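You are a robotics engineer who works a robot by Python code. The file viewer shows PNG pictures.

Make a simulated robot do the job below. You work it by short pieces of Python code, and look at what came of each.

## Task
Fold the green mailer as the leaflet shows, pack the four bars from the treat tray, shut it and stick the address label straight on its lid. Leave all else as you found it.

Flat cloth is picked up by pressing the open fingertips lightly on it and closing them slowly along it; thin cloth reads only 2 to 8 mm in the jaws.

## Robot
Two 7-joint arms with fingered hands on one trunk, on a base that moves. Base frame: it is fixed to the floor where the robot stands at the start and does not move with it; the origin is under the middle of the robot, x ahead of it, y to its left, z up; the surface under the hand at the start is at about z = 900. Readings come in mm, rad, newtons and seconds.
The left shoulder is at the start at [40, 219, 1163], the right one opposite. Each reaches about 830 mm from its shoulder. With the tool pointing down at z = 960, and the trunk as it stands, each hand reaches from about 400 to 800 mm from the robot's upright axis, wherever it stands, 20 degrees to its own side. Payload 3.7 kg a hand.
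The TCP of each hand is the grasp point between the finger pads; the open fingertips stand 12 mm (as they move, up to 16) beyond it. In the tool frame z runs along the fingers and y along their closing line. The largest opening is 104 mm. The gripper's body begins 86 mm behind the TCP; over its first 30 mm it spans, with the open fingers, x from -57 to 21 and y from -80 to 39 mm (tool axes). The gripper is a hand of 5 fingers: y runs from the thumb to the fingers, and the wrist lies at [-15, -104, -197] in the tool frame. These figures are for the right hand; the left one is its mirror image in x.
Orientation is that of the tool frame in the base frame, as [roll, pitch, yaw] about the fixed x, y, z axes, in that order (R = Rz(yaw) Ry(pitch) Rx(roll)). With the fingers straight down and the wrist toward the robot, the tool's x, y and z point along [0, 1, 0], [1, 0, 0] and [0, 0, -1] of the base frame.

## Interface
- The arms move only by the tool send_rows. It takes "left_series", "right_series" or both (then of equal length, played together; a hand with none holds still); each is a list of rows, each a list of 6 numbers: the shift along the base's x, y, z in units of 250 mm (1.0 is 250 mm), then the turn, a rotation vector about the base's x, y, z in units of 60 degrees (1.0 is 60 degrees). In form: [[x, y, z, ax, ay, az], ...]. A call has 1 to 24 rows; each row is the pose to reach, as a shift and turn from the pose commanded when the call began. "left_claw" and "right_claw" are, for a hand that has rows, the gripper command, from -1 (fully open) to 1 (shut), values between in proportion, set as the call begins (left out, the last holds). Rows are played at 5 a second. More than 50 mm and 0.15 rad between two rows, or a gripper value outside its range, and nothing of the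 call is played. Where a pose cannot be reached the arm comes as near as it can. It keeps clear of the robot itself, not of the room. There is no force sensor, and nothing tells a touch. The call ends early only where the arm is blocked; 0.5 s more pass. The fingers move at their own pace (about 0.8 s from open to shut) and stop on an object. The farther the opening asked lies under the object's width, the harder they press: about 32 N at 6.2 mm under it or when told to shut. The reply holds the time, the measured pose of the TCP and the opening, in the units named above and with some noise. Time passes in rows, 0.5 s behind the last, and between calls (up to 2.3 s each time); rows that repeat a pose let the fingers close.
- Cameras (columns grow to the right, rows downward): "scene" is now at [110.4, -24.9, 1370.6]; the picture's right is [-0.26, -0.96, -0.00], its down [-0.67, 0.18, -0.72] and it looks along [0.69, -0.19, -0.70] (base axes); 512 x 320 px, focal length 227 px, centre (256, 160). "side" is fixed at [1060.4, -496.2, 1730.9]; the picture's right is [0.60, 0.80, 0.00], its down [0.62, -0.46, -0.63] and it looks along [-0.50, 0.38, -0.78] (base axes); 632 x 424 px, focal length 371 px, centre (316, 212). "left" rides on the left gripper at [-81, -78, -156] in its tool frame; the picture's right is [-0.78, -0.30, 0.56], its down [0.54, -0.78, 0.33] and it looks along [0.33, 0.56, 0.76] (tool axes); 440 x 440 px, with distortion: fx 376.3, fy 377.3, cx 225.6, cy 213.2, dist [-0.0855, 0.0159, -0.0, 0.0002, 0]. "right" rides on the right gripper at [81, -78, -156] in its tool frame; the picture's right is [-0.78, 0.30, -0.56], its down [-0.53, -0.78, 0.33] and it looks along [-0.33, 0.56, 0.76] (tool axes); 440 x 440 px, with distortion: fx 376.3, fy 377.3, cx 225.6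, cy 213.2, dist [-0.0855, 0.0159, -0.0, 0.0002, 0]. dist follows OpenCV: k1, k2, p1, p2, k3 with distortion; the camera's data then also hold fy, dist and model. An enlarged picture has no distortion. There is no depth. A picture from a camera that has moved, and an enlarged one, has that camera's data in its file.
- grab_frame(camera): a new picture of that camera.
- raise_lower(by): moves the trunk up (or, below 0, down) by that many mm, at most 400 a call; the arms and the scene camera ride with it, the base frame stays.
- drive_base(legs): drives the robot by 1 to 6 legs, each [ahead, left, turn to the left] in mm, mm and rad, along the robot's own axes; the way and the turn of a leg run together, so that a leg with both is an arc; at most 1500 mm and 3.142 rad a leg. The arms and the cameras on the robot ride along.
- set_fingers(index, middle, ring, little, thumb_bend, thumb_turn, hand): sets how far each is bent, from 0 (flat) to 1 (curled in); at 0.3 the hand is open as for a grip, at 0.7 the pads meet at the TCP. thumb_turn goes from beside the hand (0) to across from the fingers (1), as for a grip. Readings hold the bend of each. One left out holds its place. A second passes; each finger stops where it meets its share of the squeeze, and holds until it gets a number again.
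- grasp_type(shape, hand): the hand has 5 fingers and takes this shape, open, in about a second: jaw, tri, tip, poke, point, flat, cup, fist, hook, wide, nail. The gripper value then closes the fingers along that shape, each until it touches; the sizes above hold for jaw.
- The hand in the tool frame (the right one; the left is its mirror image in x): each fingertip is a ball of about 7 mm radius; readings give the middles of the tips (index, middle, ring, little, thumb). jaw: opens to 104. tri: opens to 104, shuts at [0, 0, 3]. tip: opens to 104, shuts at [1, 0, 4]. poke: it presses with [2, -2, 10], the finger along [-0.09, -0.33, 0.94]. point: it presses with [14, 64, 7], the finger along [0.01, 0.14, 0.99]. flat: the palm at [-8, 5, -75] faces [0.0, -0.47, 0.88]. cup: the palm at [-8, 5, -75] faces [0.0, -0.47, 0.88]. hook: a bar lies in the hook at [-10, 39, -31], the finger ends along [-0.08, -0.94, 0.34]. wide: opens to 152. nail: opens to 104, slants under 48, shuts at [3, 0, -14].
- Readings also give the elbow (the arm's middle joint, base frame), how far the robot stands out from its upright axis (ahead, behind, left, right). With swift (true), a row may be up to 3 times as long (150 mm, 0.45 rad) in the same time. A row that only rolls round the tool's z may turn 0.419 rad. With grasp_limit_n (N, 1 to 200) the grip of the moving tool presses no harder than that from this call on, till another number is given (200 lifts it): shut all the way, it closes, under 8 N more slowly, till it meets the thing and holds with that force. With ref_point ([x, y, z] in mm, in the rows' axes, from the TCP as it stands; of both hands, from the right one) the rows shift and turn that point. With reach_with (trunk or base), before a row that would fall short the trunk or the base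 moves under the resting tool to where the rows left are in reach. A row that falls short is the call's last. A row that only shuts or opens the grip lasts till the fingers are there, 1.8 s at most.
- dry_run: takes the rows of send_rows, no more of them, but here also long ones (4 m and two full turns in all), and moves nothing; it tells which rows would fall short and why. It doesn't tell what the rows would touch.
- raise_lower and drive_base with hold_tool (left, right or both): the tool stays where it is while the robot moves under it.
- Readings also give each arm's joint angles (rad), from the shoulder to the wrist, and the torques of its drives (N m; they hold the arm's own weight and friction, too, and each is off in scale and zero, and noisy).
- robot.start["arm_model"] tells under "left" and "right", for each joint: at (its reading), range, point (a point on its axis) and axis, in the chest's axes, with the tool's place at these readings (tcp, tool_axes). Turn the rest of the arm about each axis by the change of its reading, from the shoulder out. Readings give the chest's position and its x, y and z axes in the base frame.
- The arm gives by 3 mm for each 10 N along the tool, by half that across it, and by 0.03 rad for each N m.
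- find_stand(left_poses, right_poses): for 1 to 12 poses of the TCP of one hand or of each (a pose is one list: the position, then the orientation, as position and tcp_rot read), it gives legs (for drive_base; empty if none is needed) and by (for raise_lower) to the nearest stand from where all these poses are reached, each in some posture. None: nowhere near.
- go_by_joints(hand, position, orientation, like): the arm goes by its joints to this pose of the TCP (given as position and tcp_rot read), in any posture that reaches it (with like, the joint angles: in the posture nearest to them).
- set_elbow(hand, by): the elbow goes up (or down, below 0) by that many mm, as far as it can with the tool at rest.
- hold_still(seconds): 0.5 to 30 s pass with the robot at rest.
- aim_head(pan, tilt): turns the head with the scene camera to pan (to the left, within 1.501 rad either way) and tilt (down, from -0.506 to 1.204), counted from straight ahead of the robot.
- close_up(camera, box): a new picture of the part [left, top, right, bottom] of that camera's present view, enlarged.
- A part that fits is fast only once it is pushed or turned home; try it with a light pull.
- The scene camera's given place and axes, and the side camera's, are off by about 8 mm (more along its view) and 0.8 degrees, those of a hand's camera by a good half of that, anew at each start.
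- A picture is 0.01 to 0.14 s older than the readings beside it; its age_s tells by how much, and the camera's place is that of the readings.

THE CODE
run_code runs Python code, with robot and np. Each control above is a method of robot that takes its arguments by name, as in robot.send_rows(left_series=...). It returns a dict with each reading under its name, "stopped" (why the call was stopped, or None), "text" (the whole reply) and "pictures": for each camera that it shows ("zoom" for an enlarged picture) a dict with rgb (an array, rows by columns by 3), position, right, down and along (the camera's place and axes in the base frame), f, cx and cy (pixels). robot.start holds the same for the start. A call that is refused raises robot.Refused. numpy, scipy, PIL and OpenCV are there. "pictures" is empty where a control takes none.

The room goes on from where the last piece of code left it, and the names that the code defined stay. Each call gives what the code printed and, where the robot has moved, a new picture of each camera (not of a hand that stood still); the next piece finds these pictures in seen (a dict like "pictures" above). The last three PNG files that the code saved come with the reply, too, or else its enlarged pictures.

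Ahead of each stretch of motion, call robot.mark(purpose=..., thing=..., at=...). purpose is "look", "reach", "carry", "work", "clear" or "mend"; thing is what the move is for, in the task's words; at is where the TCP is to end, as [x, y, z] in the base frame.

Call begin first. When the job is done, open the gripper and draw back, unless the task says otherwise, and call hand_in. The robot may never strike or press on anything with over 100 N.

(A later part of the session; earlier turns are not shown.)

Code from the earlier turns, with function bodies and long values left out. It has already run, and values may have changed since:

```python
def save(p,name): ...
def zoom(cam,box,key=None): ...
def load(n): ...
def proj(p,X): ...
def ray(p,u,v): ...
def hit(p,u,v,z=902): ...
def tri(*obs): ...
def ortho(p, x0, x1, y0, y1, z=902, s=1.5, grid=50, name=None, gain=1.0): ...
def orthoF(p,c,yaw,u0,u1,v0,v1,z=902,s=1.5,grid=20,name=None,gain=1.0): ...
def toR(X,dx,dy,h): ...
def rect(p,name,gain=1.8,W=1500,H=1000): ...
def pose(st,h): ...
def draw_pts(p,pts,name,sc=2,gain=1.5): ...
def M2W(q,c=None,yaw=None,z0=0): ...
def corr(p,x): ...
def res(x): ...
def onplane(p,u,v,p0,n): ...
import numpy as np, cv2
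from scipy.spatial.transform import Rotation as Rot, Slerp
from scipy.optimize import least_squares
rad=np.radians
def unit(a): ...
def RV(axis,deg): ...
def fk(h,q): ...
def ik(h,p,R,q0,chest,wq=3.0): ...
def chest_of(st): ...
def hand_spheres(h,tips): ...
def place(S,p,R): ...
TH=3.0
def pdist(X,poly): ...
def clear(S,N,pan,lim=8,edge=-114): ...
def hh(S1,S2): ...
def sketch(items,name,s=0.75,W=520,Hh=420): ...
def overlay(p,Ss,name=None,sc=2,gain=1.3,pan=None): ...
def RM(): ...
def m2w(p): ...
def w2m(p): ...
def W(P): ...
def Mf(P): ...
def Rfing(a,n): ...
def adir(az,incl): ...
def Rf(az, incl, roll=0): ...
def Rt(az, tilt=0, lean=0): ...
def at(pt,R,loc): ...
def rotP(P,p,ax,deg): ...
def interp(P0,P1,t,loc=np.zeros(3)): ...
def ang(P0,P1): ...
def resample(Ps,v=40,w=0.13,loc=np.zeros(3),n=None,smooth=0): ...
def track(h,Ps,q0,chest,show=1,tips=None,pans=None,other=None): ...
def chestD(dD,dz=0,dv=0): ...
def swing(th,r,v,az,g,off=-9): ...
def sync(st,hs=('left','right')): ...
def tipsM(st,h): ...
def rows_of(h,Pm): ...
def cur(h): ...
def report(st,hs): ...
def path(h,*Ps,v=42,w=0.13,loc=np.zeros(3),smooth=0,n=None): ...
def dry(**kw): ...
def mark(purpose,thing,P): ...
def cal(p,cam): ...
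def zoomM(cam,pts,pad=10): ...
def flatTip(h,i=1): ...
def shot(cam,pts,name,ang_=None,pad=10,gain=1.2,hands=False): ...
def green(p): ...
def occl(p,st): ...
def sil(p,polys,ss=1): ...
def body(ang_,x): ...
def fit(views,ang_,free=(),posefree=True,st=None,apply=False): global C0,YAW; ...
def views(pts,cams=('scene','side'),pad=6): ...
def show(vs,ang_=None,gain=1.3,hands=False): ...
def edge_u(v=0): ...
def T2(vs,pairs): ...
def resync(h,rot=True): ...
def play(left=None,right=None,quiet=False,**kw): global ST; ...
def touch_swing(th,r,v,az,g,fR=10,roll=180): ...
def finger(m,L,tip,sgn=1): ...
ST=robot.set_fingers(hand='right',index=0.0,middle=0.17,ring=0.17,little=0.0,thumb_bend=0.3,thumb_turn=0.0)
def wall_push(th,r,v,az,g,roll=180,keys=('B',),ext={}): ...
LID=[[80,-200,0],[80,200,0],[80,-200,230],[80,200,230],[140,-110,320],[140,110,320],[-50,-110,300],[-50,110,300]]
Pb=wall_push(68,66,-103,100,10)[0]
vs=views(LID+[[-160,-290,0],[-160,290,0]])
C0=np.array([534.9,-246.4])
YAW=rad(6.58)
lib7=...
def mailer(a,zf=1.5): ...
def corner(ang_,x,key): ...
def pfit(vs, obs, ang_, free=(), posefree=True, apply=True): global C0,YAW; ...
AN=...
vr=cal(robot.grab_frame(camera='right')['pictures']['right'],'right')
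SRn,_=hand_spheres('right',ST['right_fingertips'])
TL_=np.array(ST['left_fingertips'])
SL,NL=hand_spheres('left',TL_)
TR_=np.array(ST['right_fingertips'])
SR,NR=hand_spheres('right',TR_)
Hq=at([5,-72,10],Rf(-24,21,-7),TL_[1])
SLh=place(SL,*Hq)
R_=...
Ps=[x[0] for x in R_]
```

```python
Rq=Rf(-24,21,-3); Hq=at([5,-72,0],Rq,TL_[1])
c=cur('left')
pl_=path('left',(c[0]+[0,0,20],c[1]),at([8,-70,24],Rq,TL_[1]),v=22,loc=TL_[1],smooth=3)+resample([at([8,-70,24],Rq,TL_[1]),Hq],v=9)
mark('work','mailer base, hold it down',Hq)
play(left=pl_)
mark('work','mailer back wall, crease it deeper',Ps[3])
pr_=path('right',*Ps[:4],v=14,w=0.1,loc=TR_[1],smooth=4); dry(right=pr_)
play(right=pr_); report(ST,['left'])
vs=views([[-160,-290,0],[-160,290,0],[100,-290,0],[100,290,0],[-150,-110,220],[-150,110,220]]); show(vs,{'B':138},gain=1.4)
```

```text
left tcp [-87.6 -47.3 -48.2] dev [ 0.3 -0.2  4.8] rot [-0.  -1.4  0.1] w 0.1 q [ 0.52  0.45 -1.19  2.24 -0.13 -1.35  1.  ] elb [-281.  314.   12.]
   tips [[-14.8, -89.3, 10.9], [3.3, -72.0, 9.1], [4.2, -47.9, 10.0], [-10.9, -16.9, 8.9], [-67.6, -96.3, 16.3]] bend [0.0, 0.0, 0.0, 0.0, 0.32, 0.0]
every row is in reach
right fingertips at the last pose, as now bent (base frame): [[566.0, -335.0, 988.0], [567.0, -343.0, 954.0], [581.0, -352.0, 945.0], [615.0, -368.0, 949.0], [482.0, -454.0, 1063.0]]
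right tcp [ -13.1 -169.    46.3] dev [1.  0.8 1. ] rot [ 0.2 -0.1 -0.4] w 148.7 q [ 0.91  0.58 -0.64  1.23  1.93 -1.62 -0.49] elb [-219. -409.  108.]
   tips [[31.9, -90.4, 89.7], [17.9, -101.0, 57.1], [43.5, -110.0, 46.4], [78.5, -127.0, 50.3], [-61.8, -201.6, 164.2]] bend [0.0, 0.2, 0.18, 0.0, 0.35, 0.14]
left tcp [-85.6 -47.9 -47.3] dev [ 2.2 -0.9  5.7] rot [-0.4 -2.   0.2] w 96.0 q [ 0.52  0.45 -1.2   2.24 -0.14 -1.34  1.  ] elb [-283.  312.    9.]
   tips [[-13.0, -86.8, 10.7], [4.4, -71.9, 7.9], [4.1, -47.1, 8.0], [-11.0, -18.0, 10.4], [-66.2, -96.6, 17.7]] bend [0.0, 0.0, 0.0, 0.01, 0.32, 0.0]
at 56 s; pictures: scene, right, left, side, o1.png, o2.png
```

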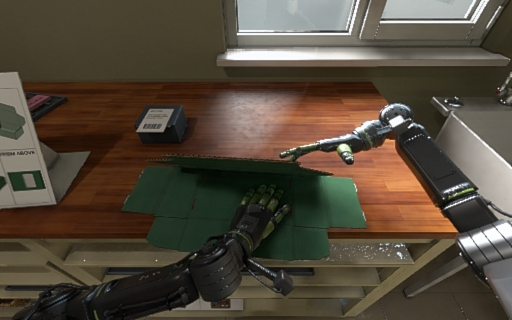

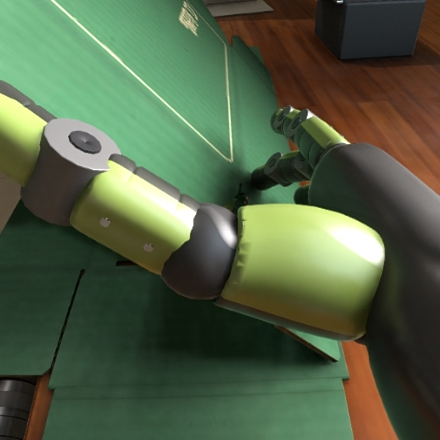

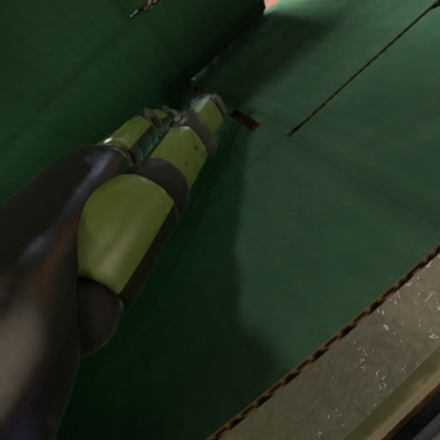

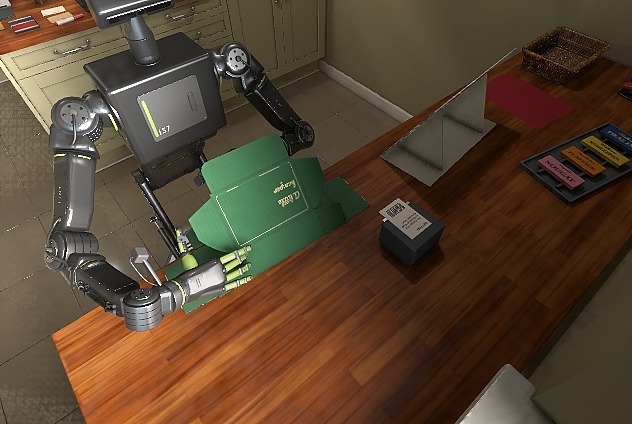

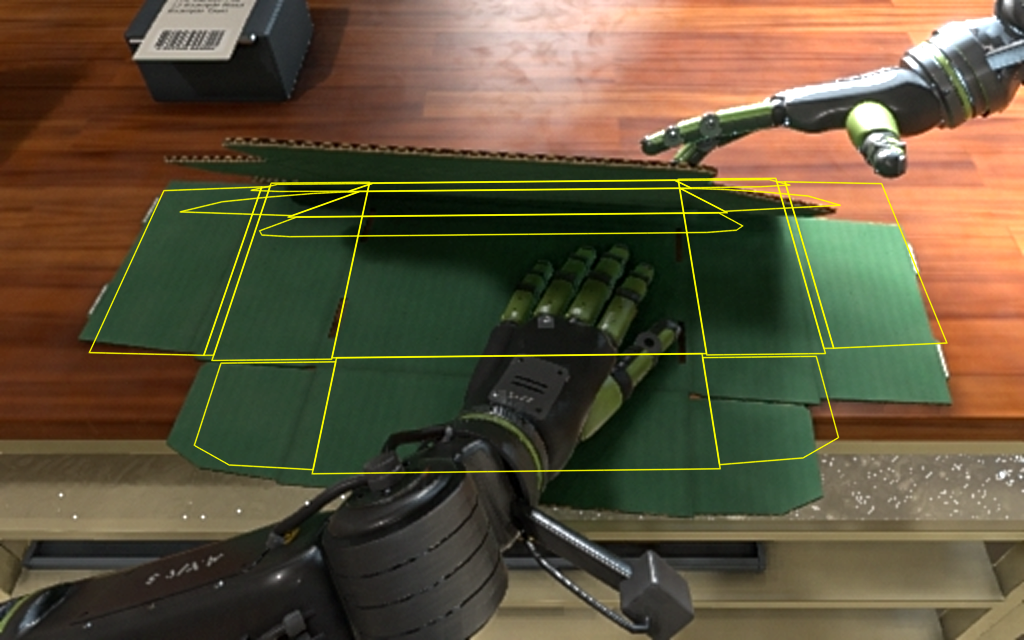

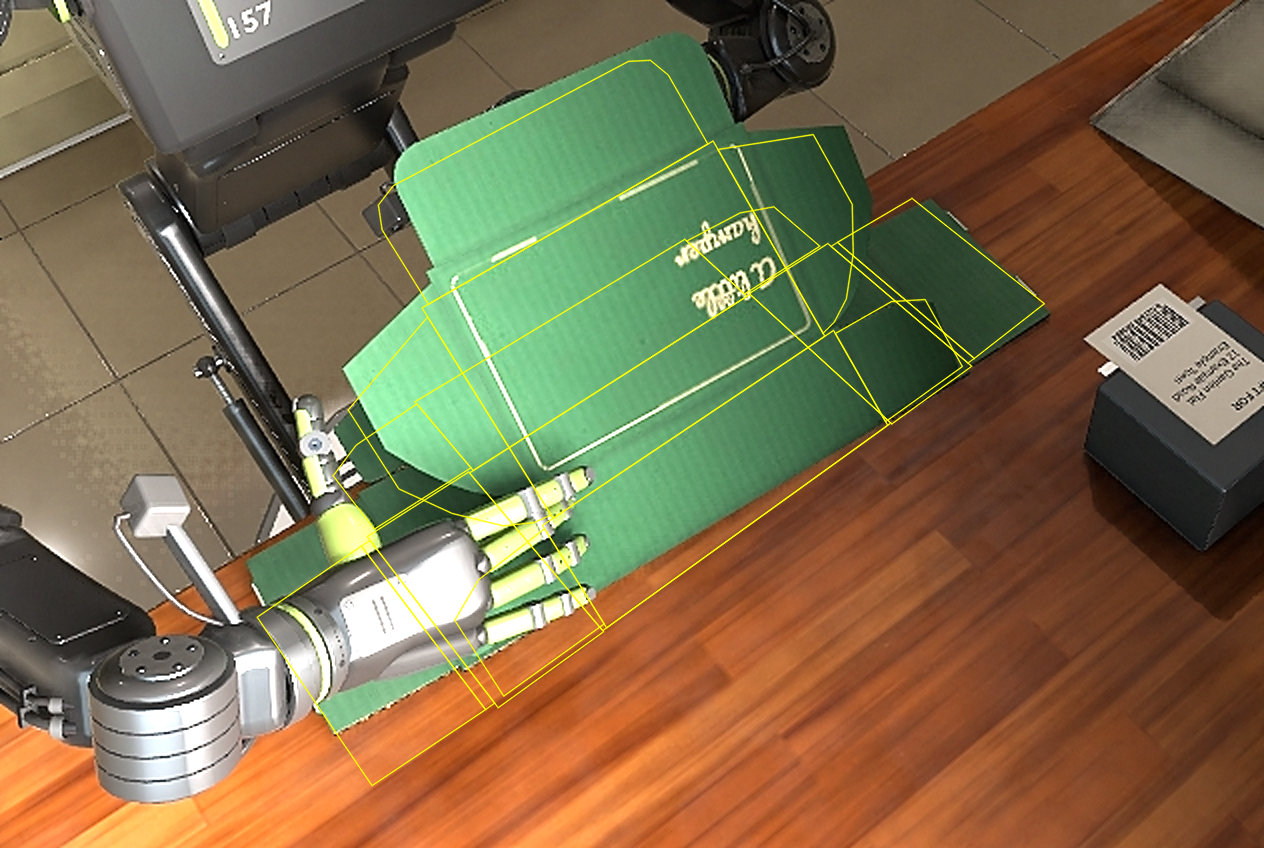

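```python
AN=pfit(vs,[(0,('iL',3),(80,339)),(0,('iR',3),(948,404)),(0,('iR',2),(896,224)),(1,('iR',3),(247,561)),(1,('iR',2),(333,733)),(1,('iL',3),(933,199)),(1,('iL',2),(1049,315)),(0,('fL',2),(164,159)),(0,('fR',2),(836,211)),(1,('fL',2),(843,127)),(1,('fR',2),(343,370)),(1,('lid',1),(426,271))],{'B':130},free=['B','fR'])
show(vs,AN,gain=1.4); report(ST,['right','left'])
print(clear(place(hand_spheres('right',ST['right_fingertips'])[0],*Mf(pose(ST,'right'))),NR,mailer(AN),lim=15))
SLh=place(hand_spheres('left',ST['left_fingertips'])[0],*Mf(pose(ST,'left')))
print([ (th,clear(SLh,NL,{k:v for k,v in mailer({'B':th}).items() if k not in('base','F')},lim=20)) for th in (130,140,150)])
```

```text
shift [-15.86   4.78  -5.49] {'B': 130.2, 'fR': 4.8} res [0.9 1.2 1.7 1.  0.6 0.9 1.1 0.4 0.8 1.5 1.8 0.7]
C0 [ 512.6 -243.8] yaw -0.96
right tcp [  19.4 -172.7   46.3] dev [0.9 0.8 1. ] rot [ 0.2 -0.1 -0.4] w 148.7 q [ 0.91  0.58 -0.64  1.23  1.93 -1.62 -0.49] elb [-163. -431.  108.]
   tips [[56.7, -90.2, 89.7], [43.8, -102.1, 57.1], [70.1, -108.5, 46.4], [106.6, -122.1, 50.3], [-26.0, -209.8, 164.2]] bend [0.0, 0.2, 0.18, 0.0, 0.35, 0.14]
left tcp [-64.4 -59.1 -47.3] dev [ 2.3 -0.7  5.7] rot [-0.2 -2.1  0.2] w 96.0 q [ 0.52  0.45 -1.2   2.24 -0.14 -1.34  1.  ] elb [-295.  280.   10.]
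   tips [[11.6, -90.9, 10.7], [27.5, -74.4, 7.9], [24.8, -49.8, 8.0], [7.1, -22.2, 10.4], [-40.4, -105.7, 17.7]] bend [0.0, 0.0, 0.0, 0.01, 0.32, 0.0]
['B:midT 0', 'eBR:mid 10', 'lid:midT 7', 'fR:mid 11']
[(130, ['oR:thT 15', 'table:midT 1']), (140, ['oR:thT 15', 'table:midT 1']), (150, ['B:midT 12', 'lid:lit 12', 'tuck:wrist 7', 'oR:thT 15', 'table:midT 1'])]
at 56 s; pictures: o1.png, o2.png
```

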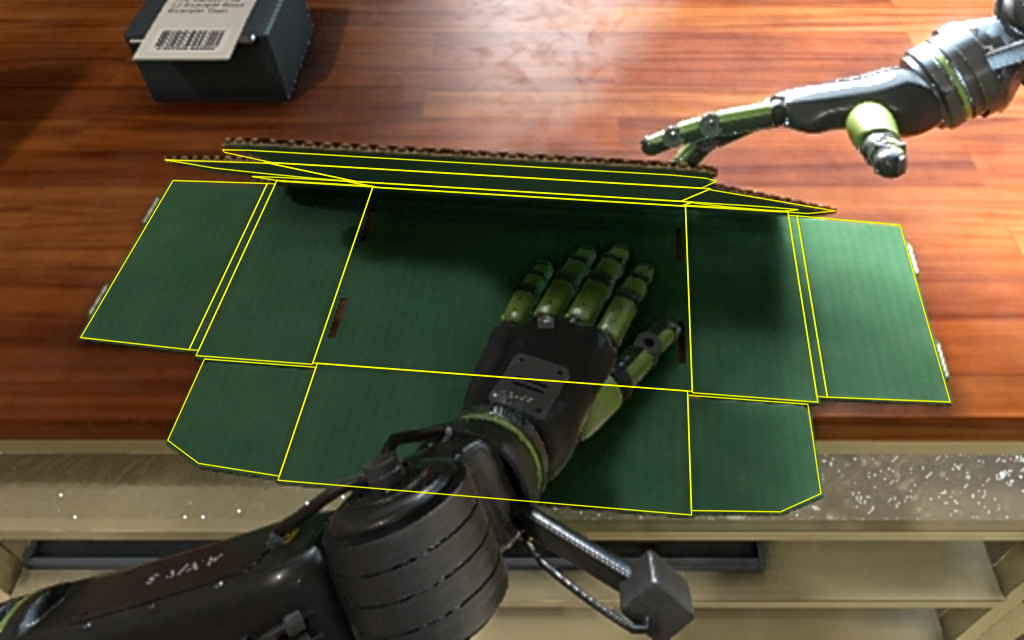

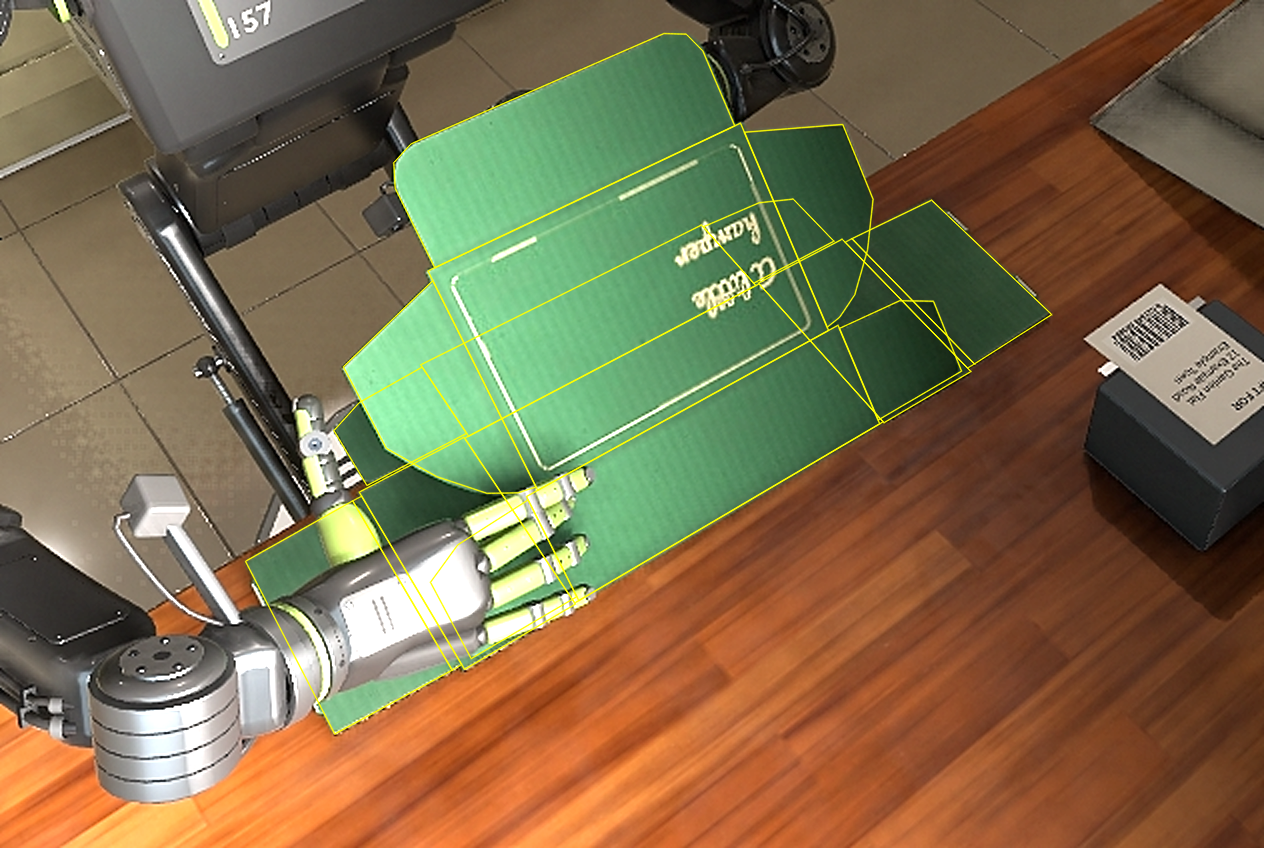

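```python
TR_=np.array(ST['right_fingertips']); SR,NR=hand_spheres('right',TR_)
Pc=cur('right'); Pp=[rotP(Pc,[79.5,0,1.5],[0,-1,0],d_) for d_ in (4,8,12)]
mark('work','mailer back wall, crease it deeper',Pp[-1])
play(right=Pp)
vs=views([[-160,-290,0],[-160,290,0],[100,-290,0],[100,290,0],[-150,-110,220],[-150,110,220]]); show(vs,{'B':142},gain=1.4)
Pr=[rotP(Pc,[79.5,0,1.5],[0,-1,0],d_) for d_ in (0,-15,-30)]+[wall_push(80,64,-104,102,6)[0],wall_push(66,64,-106,98,10)[0]]
Pr[-1]=(Pr[-1][0]+[0,0,12],Pr[-1][1])
track('right',Pr,ST['right_joint angles'],chest_of(ST),tips=TR_,pans=mailer({'B':80}));
```

```text
right tcp [  12.7 -172.8   32.4] dev [1.9 0.7 0.8] rot [ 0.2 -0.4 -0.1] w 148.7 q [ 0.82  0.65 -0.6   1.43  1.86 -1.5  -0.58] elb [-184. -452.   95.]
   tips [[39.6, -90.1, 82.5], [39.8, -98.8, 49.6], [61.9, -108.4, 43.2], [96.8, -121.9, 54.8], [-56.6, -209.9, 138.1]] bend [0.0, 0.17, 0.17, 0.0, 0.35, 0.14]
0 e0/0.00 [ 0.9  0.6 -0.7  1.2  1.9 -1.6 -0.5] m0.39(j6) elb [-162. -433.  112.] wr [ 111. -340.  163.] ['B:ring 1', 'eBR:ring -6', 'fR:ring 8']
1 e0/0.00 [ 1.1  0.5 -0.8  0.9  2.1 -1.8 -0.4] m0.24(j6) elb [-134. -403.  134.] wr [ 152. -340.  149.] ['B:ring -9', 'eBR:ring -8', 'lid:idx 0', 'fR:idx -6']
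2 e0/0.00 [ 1.2  0.3 -0.9  0.4  2.1 -2.  -0.5] m0.04(j6) elb [-102. -343.  171.] wr [ 188. -340.  125.] ['B:mid -9', 'eBR:mid -9', 'lid:idxT -2', 'fR:mid -2']
3 e0/0.00 [ 0.9  0.6 -0.7  1.   2.3 -1.5  0.3] m0.55(j6) elb [-169. -437.  105.] wr [ 116. -369.  101.] ['B:midT -0', 'eBR:mid 3', 'table:litT 3']
4 e0/0.00 [ 0.9  0.6 -0.7  1.   2.3 -1.4  0.5] m0.53(j5) elb [-173. -434.   98.] wr [ 114. -374.   92.] ['table:lit 5']
at 57 s; pictures: scene, right, side, o1.png, o2.png
```

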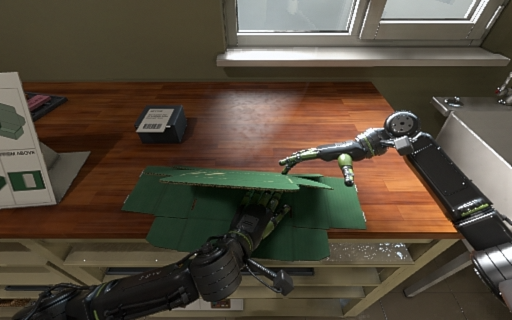

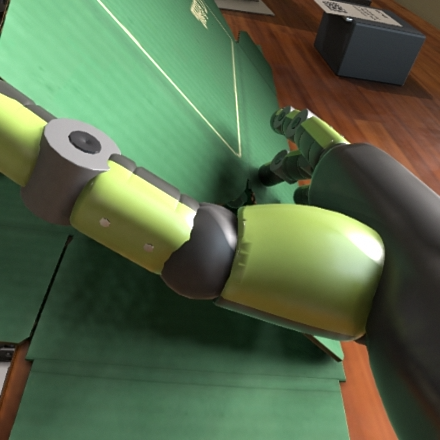

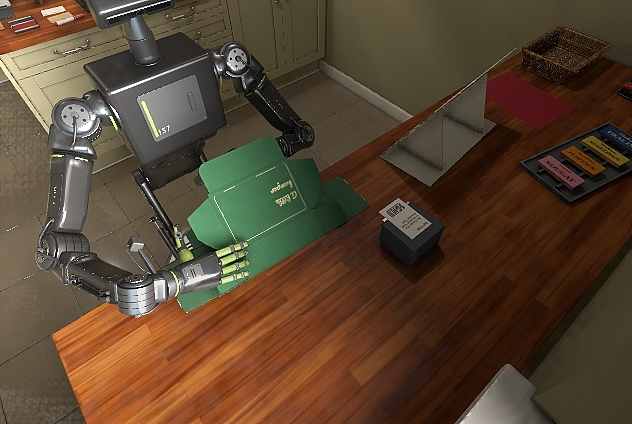

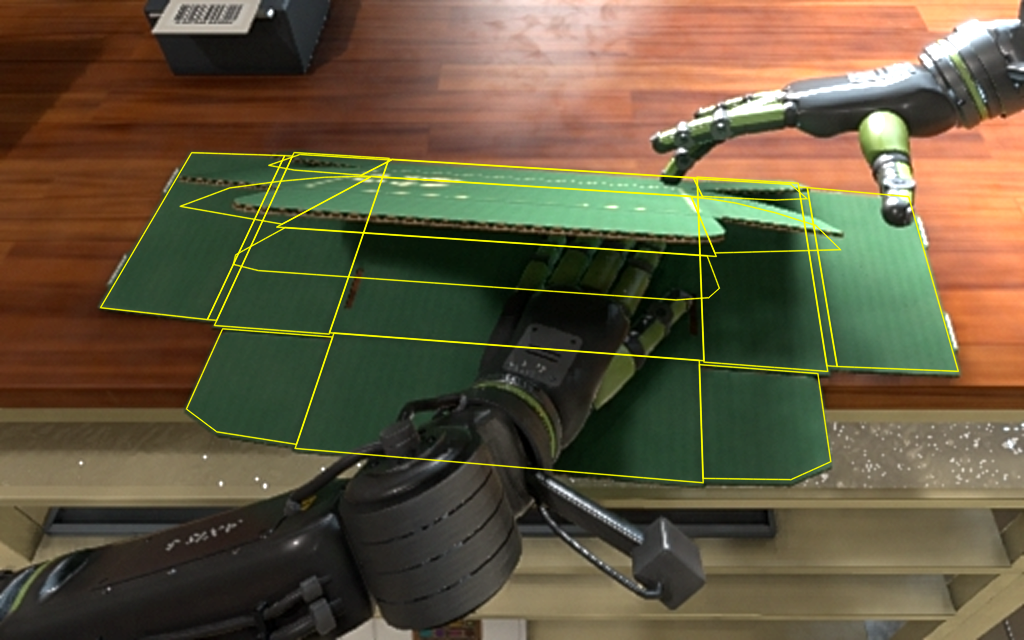

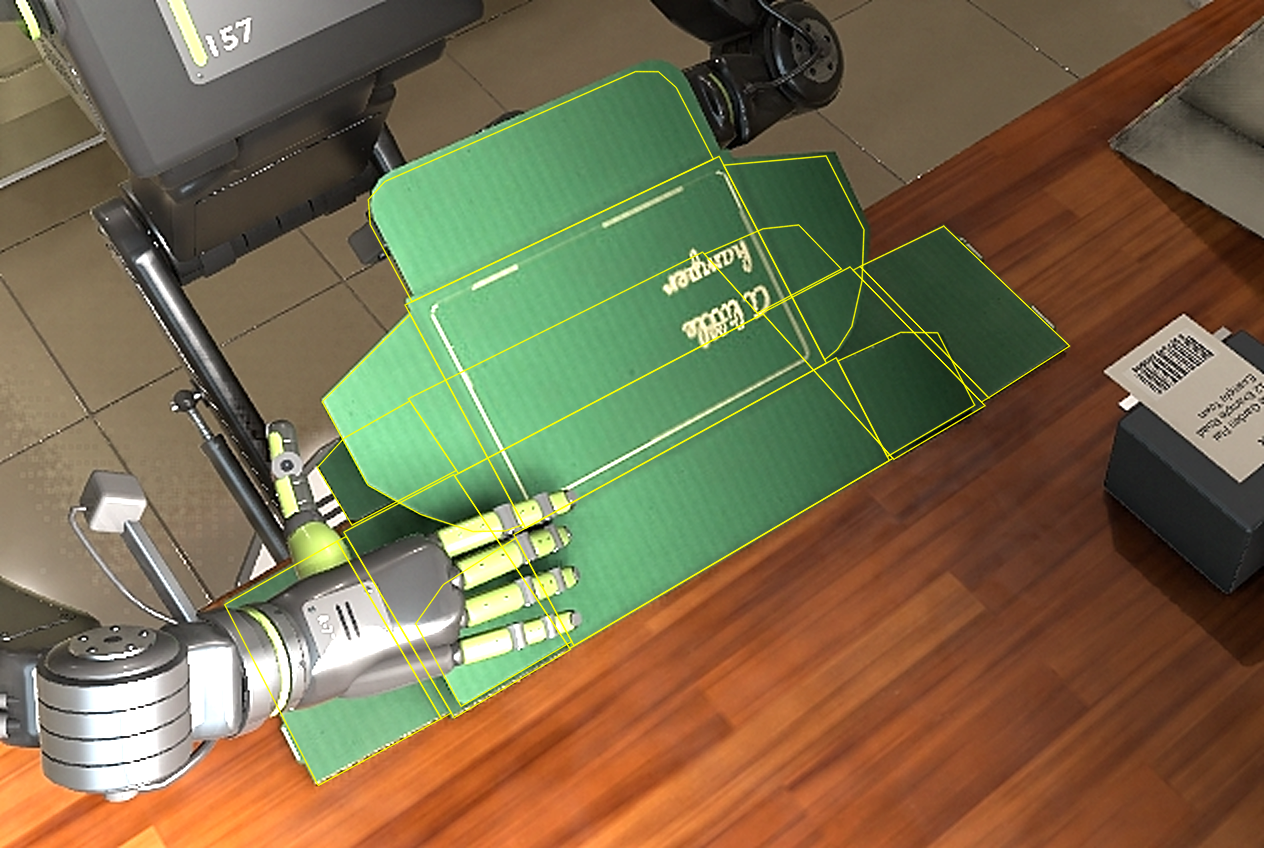

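```python
TR_=np.array(ST['right_fingertips']); SR,NR=hand_spheres('right',TR_)
Pe=rotP(Pc,[79.5,0,1.5],[0,-1,0],17.5)
play(right=[rotP(Pc,[79.5,0,1.5],[0,-1,0],15),Pe],quiet=True)
vs0=views([[-160,-290,0],[-160,290,0],[100,-290,0],[100,290,0],[-150,-110,220],[-150,110,220]],cams=('scene',)); overlay(vs0[0],[],'o3.png',pan=[m2w(x) for x in mailer({'B':142}).values()])
Pr=[wall_push(*k)[0] for k in [(122,64,-102,104,-9),(100,65,-103,104,0),(82,66,-104,104,6),(64,70,-106,102,8)]]
Pr[-1]=(Pr[-1][0]+[0,0,8],Pr[-1][1])
pr_=path('right',*Pr,v=20,loc=TR_[1],smooth=4)
track('right',Pr,ST['right_joint angles'],chest_of(ST),tips=TR_,pans=mailer({'B':80}))
mark('clear','mailer back wall',Pr[-1])
play(right=pr_)
vs=views(LID+[[-160,-290,0],[-160,290,0]]); show(vs,{'B':85},gain=1.5)
```

```text
0 e0/0.00 [ 0.8  0.6 -0.6  1.3  2.  -1.5 -0.2] m0.50(j6) elb [-186. -449.   96.] wr [  88. -356.  144.] ['B:ring 4', 'eBR:ring -7']
1 e0/0.00 [ 0.8  0.6 -0.6  1.2  2.1 -1.5  0.1] m0.51(j6) elb [-182. -442.   94.] wr [ 100. -366.  125.] ['B:ring -7', 'eBR:ring -8', 'lid:idxT -1', 'fR:idx -5']
2 e0/0.00 [ 0.8  0.6 -0.6  1.1  2.2 -1.5  0.3] m0.52(j6) elb [-176. -435.   97.] wr [ 109. -368.  119.] ['B:midT -3', 'eBR:mid -0', 'lid:mid 5', 'fR:mid 7']
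3 e0/0.00 [ 0.9  0.5 -0.6  0.9  2.2 -1.6  0.5] m0.45(j6) elb [-157. -416.  107.] wr [ 133. -372.  111.] []
right tcp [  69.8 -157.2  108.8] dev [-0.4  0.4  0.5] rot [ 0.2  0.  -0. ] w 148.7 q [ 0.91  0.53 -0.63  0.96  2.22 -1.55  0.55] elb [-158. -420.  104.]
   tips [[150.1, -109.4, 72.3], [116.2, -106.6, 63.1], [108.2, -117.2, 47.4], [116.5, -144.4, 20.4], [147.0, -207.5, 202.9]] bend [0.0, 0.17, 0.17, 0.0, 0.35, 0.14]
at 61 s; pictures: scene, right, side, o3.png, o1.png, o2.png
```

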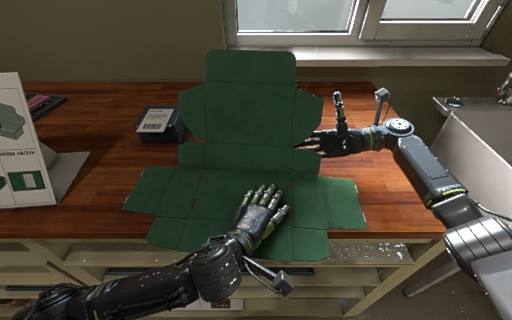

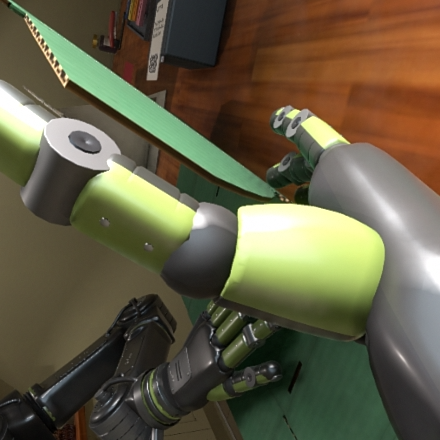

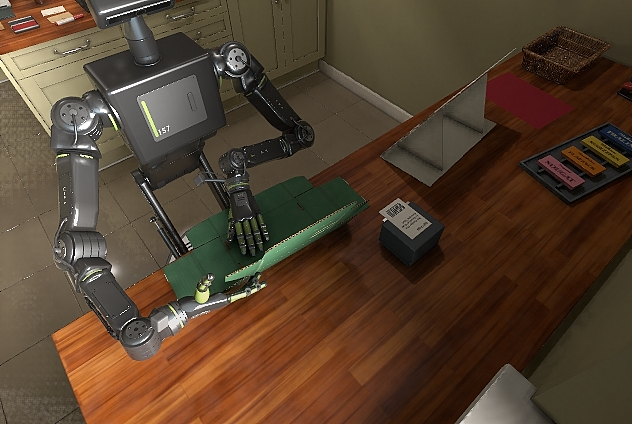

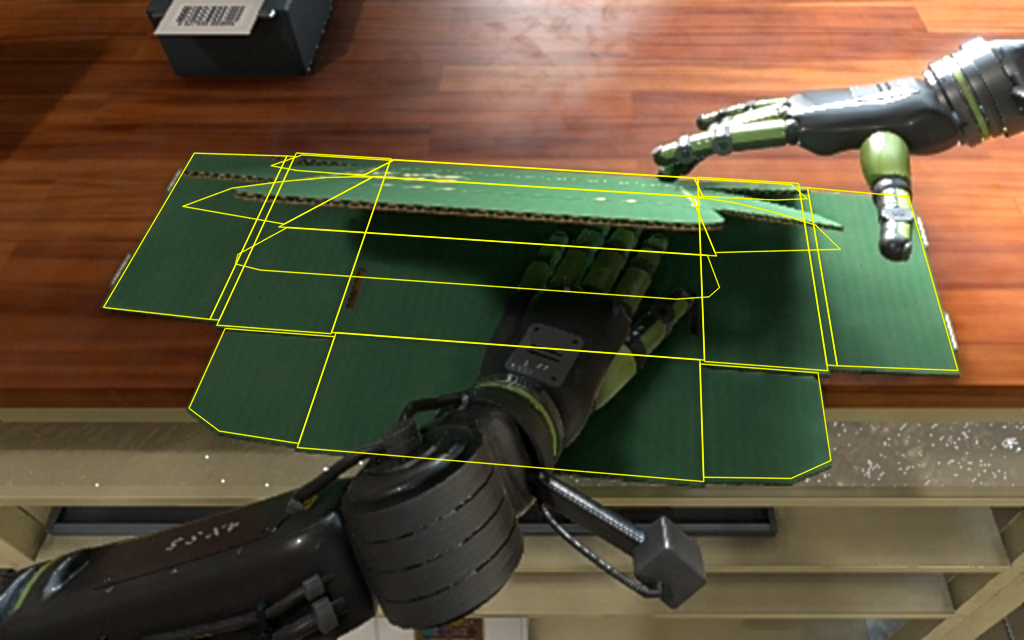

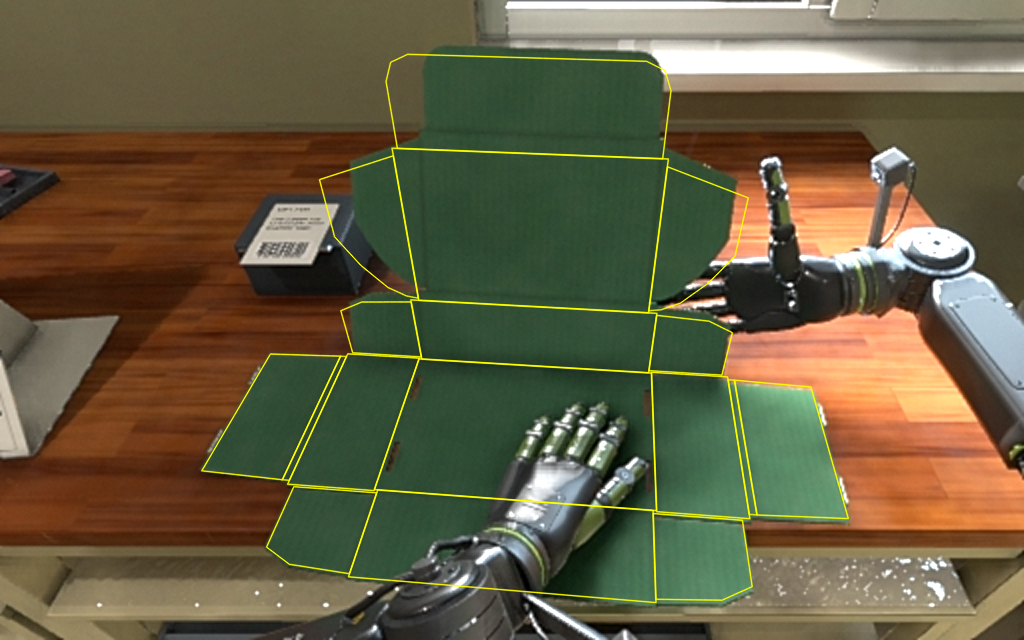

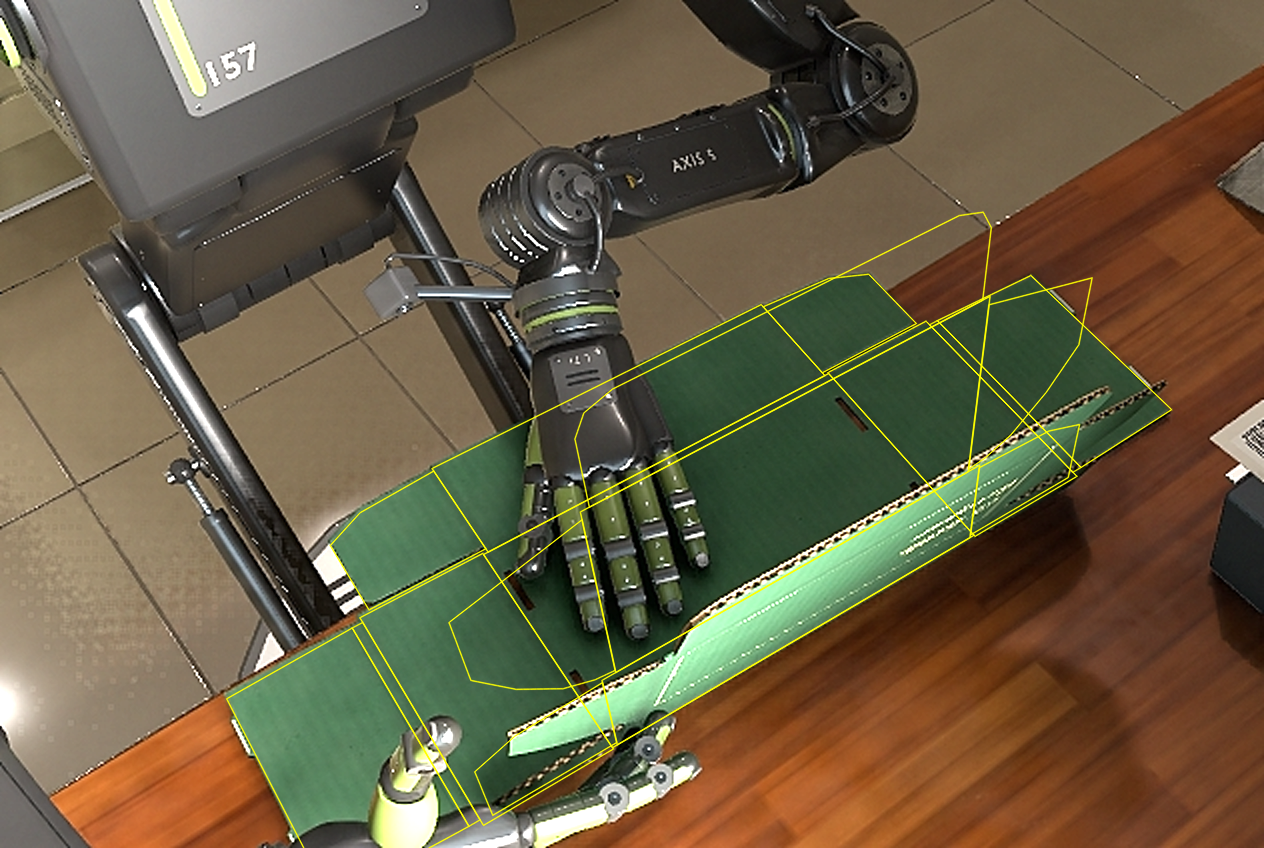

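```python
AN=pfit(vs,[(0,('iL',3),(202,470)),(0,('iR',3),(847,518)),(0,('iR',2),(812,387)),(1,('iR',3),(227,698)),(1,('iL',3),(1031,276)),(1,('iL',2),(1171,409)),(0,('fL',2),(350,162)),(0,('fR',2),(737,183)),(1,('fL',2),(1165,384)),(1,('fR',2),(508,735)),(0,('eBL',3),(349,305))],{'B':70},free=['B','lid','fR'])
print(clear(place(hand_spheres('right',ST['right_fingertips'])[0],*Mf(pose(ST,'right'))),NR,mailer(AN),lim=15))
a=zoom('right',[245,140,325,220]); b=zoom('side',[225,265,285,305]); c=zoom('scene',[275,115,345,160])
```

```text
shift [ 0.19 -1.26 -0.29] {'B': 79.0, 'lid': -21.6, 'fR': 6.7} res [0.6 1.1 0.3 1.6 0.5 1.4 0.9 1.7 1.  1.2 2.2]
C0 [ 512.7 -245.1] yaw -1.25
['B:ringT 11', 'eBR:ringT 12', 'table:litT 13']
at 61 s; pictures: 165_zoom.png, 166_zoom.png, 167_zoom.png
```

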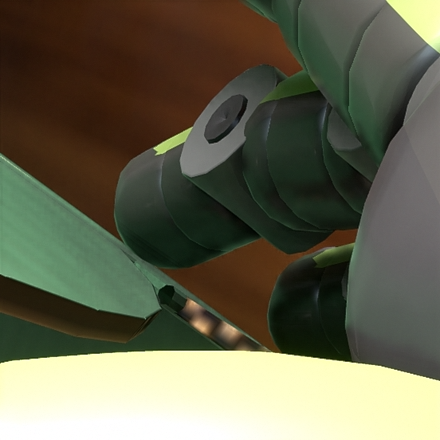

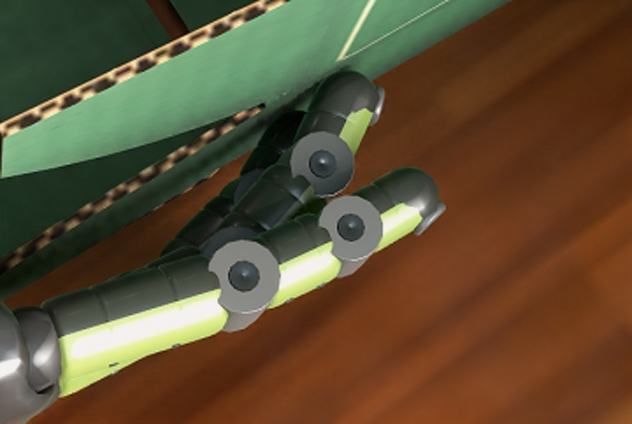

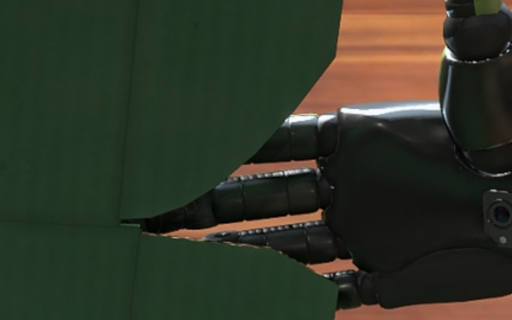

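```python
c=cur('right'); Pb=(c[0]+[18,0,-3],c[1])
mark('clear','mailer back wall',Pb)
play(right=path('right',Pb,v=9))
vs=views(LID+[[-160,-290,0],[-160,290,0]]); show(vs,{'B':68},gain=1.5)
overlay(zoom('right',[235,130,325,220]),[],'o3.png');
```

```text
right tcp [  89.3 -156.9  105.7] dev [ 0.5 -0.9  0.4] rot [ 0.2 -0.1 -0.1] w 148.7 q [ 0.98  0.48 -0.64  0.81  2.2  -1.6   0.5 ] elb [-141. -402.  117.]
   tips [[169.5, -108.7, 69.4], [133.9, -105.5, 59.4], [127.7, -116.7, 44.4], [136.1, -143.8, 17.4], [166.6, -206.9, 200.0]] bend [0.0, 0.17, 0.17, 0.0, 0.35, 0.14]
at 62 s; pictures: scene, right, side, o1.png, o2.png, o3.png
```

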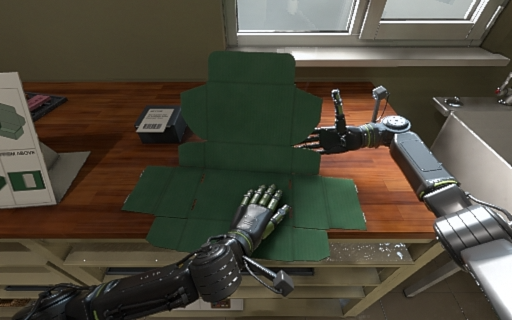

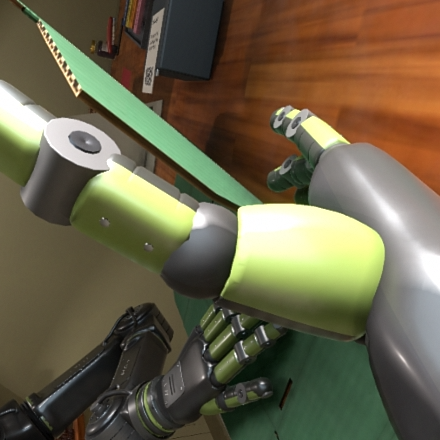

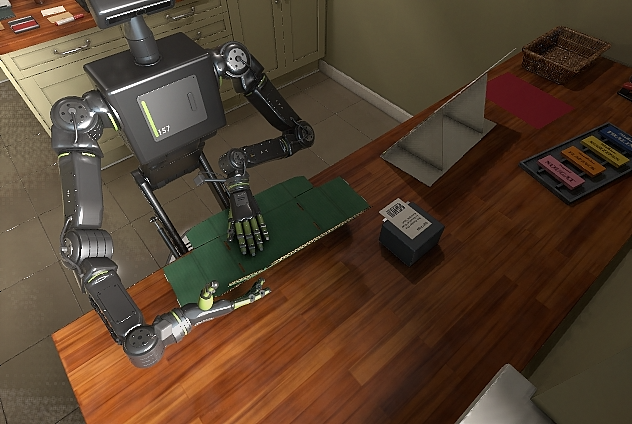

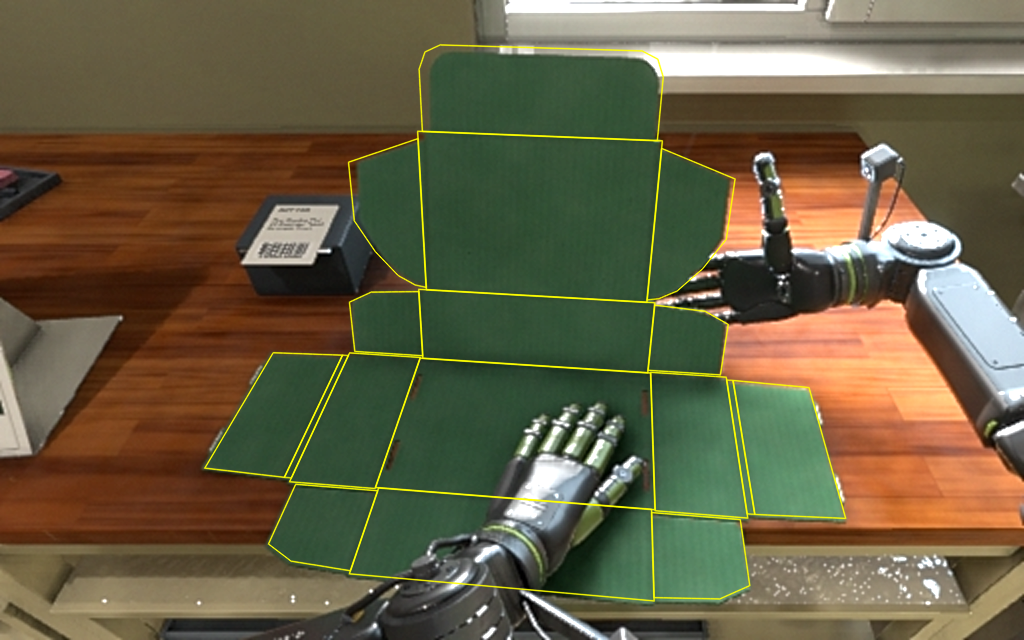

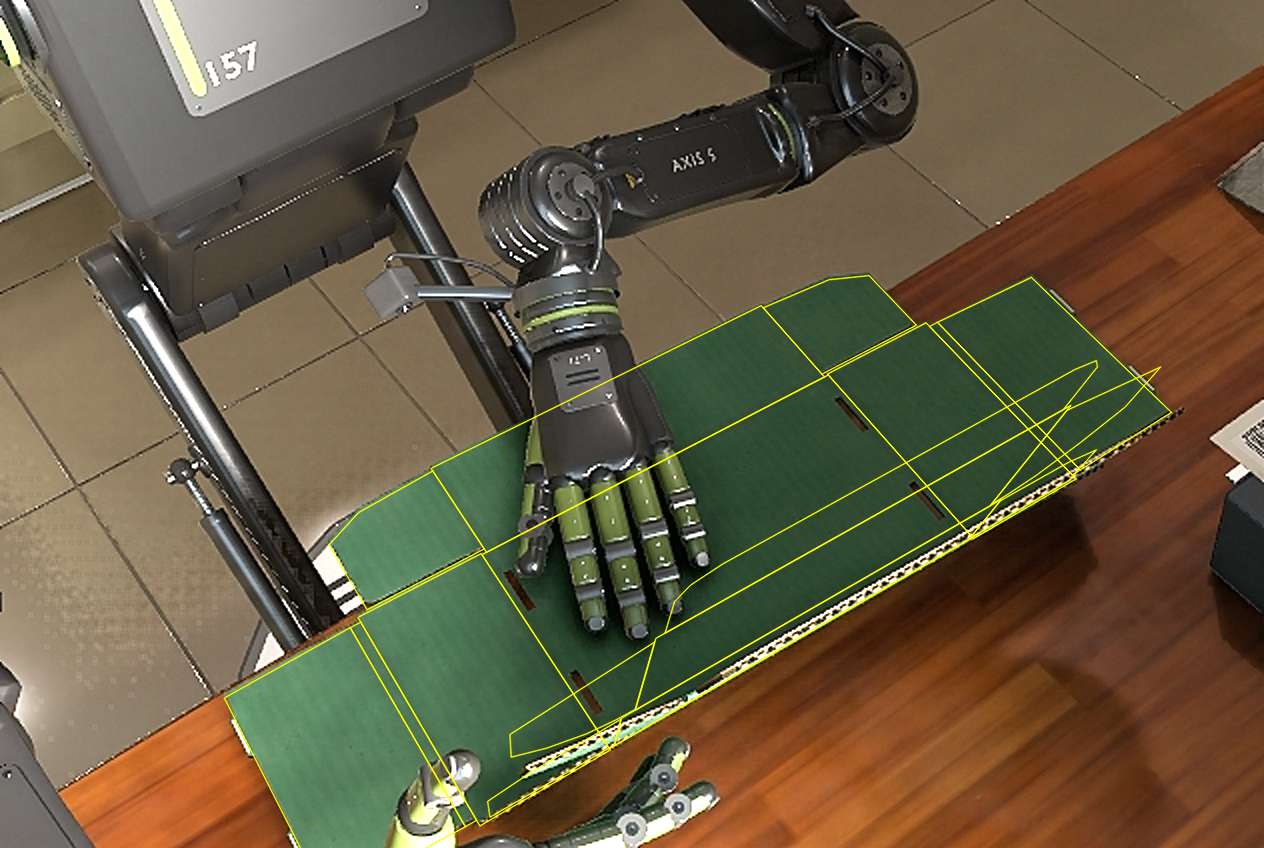

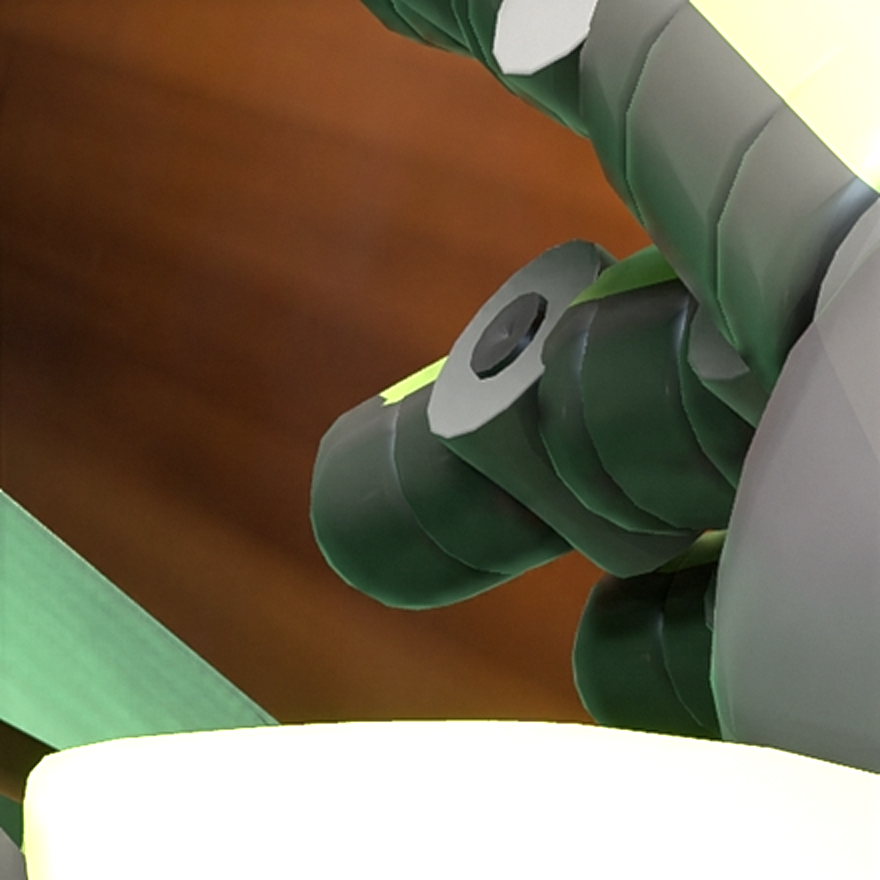

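```python
TQ0=np.array(ST['left_joint torques'])
TL_=np.array(ST['left_fingertips']); SL,NL=hand_spheres('left',TL_); TR_=np.array(ST['right_fingertips']); SR,NR=hand_spheres('right',TR_)
print(TL_,TR_,sep='\n'); print('edge',edge_u(-100),edge_u(0),edge_u(100))
Rq=Rf(-22,20,-3); Hq=at([58,-88,10],Rq,TL_[1]); print((TL_@Hq[1].T+Hq[0]).round(1))
SLh=place(SL,*Hq); Hq2=at([41,-88,13],Rq,TL_[1])
print([ (th,clear(SLh,NL,{k:v for k,v in mailer({'B':th}).items() if k not in('base','F','oR')},lim=12)) for th in (120,128,135)])
print([ (th,clear(place(SL,*Hq2),NL,{k:v for k,v in mailer({'B':th}).items() if k not in('base','F','oR')},lim=12)) for th in (145,150)])
KS=[(70,68,-98,104,8),(90,67,-96,104,2),(110,67,-95,102,-10),(128,67,-95,98,-24),(150,67,-95,94,-40),(173,67,-95,90,-50)]
R_=[wall_push(*k) for k in KS]; Ps=[x[0] for x in R_]
track('right',Ps,ST['right_joint angles'],chest_of(ST),tips=TR_,pans=[x[1] for x in R_],other=SLh)
for k,Px in zip(KS,Ps): print(k[0],(np.array([rotP((t,np.eye(3)),[79.5,0,1.5],[0,-1,0],-k[0])[0] for t in TR_@Px[1].T+Px[0]])-[79.5,0,0]).round().tolist())
```

```text
[[-11.6  96.  -25.3]
 [ 10.9 105.5 -20.2]
 [ 33.3  97.  -23.1]
 [ 54.2  74.7 -35.9]
 [-39.9  56.8 -46.3]]
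[[ 12.2  96.4 -25.1]
 [-11.2  81.5  -0.4]
 [-29.3  77.1  -6.7]
 [-55.1  76.3 -36.2]
 [105.7 -28.7 -73.2]]
edge -95.69568610278141 -104.35690148007718 -113.01811685737297
[[  40.  -105.1   12.7]
 [  58.   -88.    10. ]
 [  57.6  -63.9    8.8]
 [  41.5  -35.1   12.3]
 [ -11.  -115.4   20.6]]
[(120, ['B:midT 6', 'table:ringT 2']), (128, ['B:midT 3', 'table:ringT 2']), (135, ['B:midT 1', 'table:ringT 2'])]
[(145, ['B:midT 4', 'lid:lit 6', 'table:ringT 5']), (150, ['B:lit -1', 'lid:lit -2', 'tuck:wrist -12', 'fR:idx 11', 'table:ringT 5'])]
0 e0/0.00 [ 0.9  0.5 -0.6  1.   2.2 -1.5  0.5] m0.49(j6) elb [-161. -421.  103.] wr [ 126. -362.  121.] ['B:midT -0', 'eBR:ring 1', 'lid:mid 3', 'fR:mid 5'] hh 49
1 e0/0.00 [ 0.8  0.6 -0.6  1.2  2.1 -1.5  0.2] m0.49(j6) elb [-172. -431.   95.] wr [ 111. -359.  129.] ['B:midT -0', 'eBR:ring 4', 'lid:mid 5', 'fR:mid 7'] hh 41
2 e0/0.00 [ 0.9  0.5 -0.6  1.1  2.1 -1.6 -0.1] m0.37(j6) elb [-160. -424.  106.] wr [ 122. -349.  140.] ['B:midT -0', 'lid:midT 7'] hh 34
3 e0/0.00 [ 1.   0.5 -0.8  1.   2.  -1.7 -0.4] m0.26(j6) elb [-140. -414.  132.] wr [ 137. -326.  166.] ['B:midT -0', 'lid:midT 6'] hh 26
4 e0/0.00 [ 1.1  0.6 -0.9  1.2  1.9 -1.7 -0.6] m0.29(j6) elb [-133. -423.  159.] wr [ 117. -280.  218.] ['B:midT -0', 'lid:midT 6'] hh 2
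5 e0/0.00 [ 1.1  0.7 -1.   1.6  1.6 -1.6 -0.6] m0.46(j6) elb [-146. -451.  166.] wr [  46. -243.  242.] ['base:midT 8', 'B:midT -0', 'lid:midT 5'] hh -12
70 [[91.0, -100.0, -34.0], [67.0, -98.0, -7.0], [51.0, -110.0, -7.0], [31.0, -138.0, -27.0], [211.0, -194.0, 26.0]]
90 [[89.0, -96.0, -35.0], [66.0, -96.0, -7.0], [50.0, -108.0, -8.0], [30.0, -134.0, -30.0], [211.0, -195.0, 13.0]]
110 [[88.0, -89.0, -36.0], [66.0, -95.0, -7.0], [49.0, -106.0, -10.0], [27.0, -126.0, -35.0], [207.0, -200.0, -16.0]]
128 [[88.0, -84.0, -34.0], [66.0, -95.0, -7.0], [49.0, -103.0, -11.0], [24.0, -116.0, -40.0], [199.0, -203.0, -47.0]]
150 [[89.0, -78.0, -31.0], [66.0, -95.0, -7.0], [48.0, -101.0, -13.0], [23.0, -103.0, -43.0], [191.0, -196.0, -80.0]]
173 [[90.0, -76.0, -28.0], [67.0, -95.0, -7.0], [49.0, -98.0, -13.0], [23.0, -94.0, -43.0], [184.0, -190.0, -98.0]]
at 62 s; pictures: none, as the robot has not moved
```

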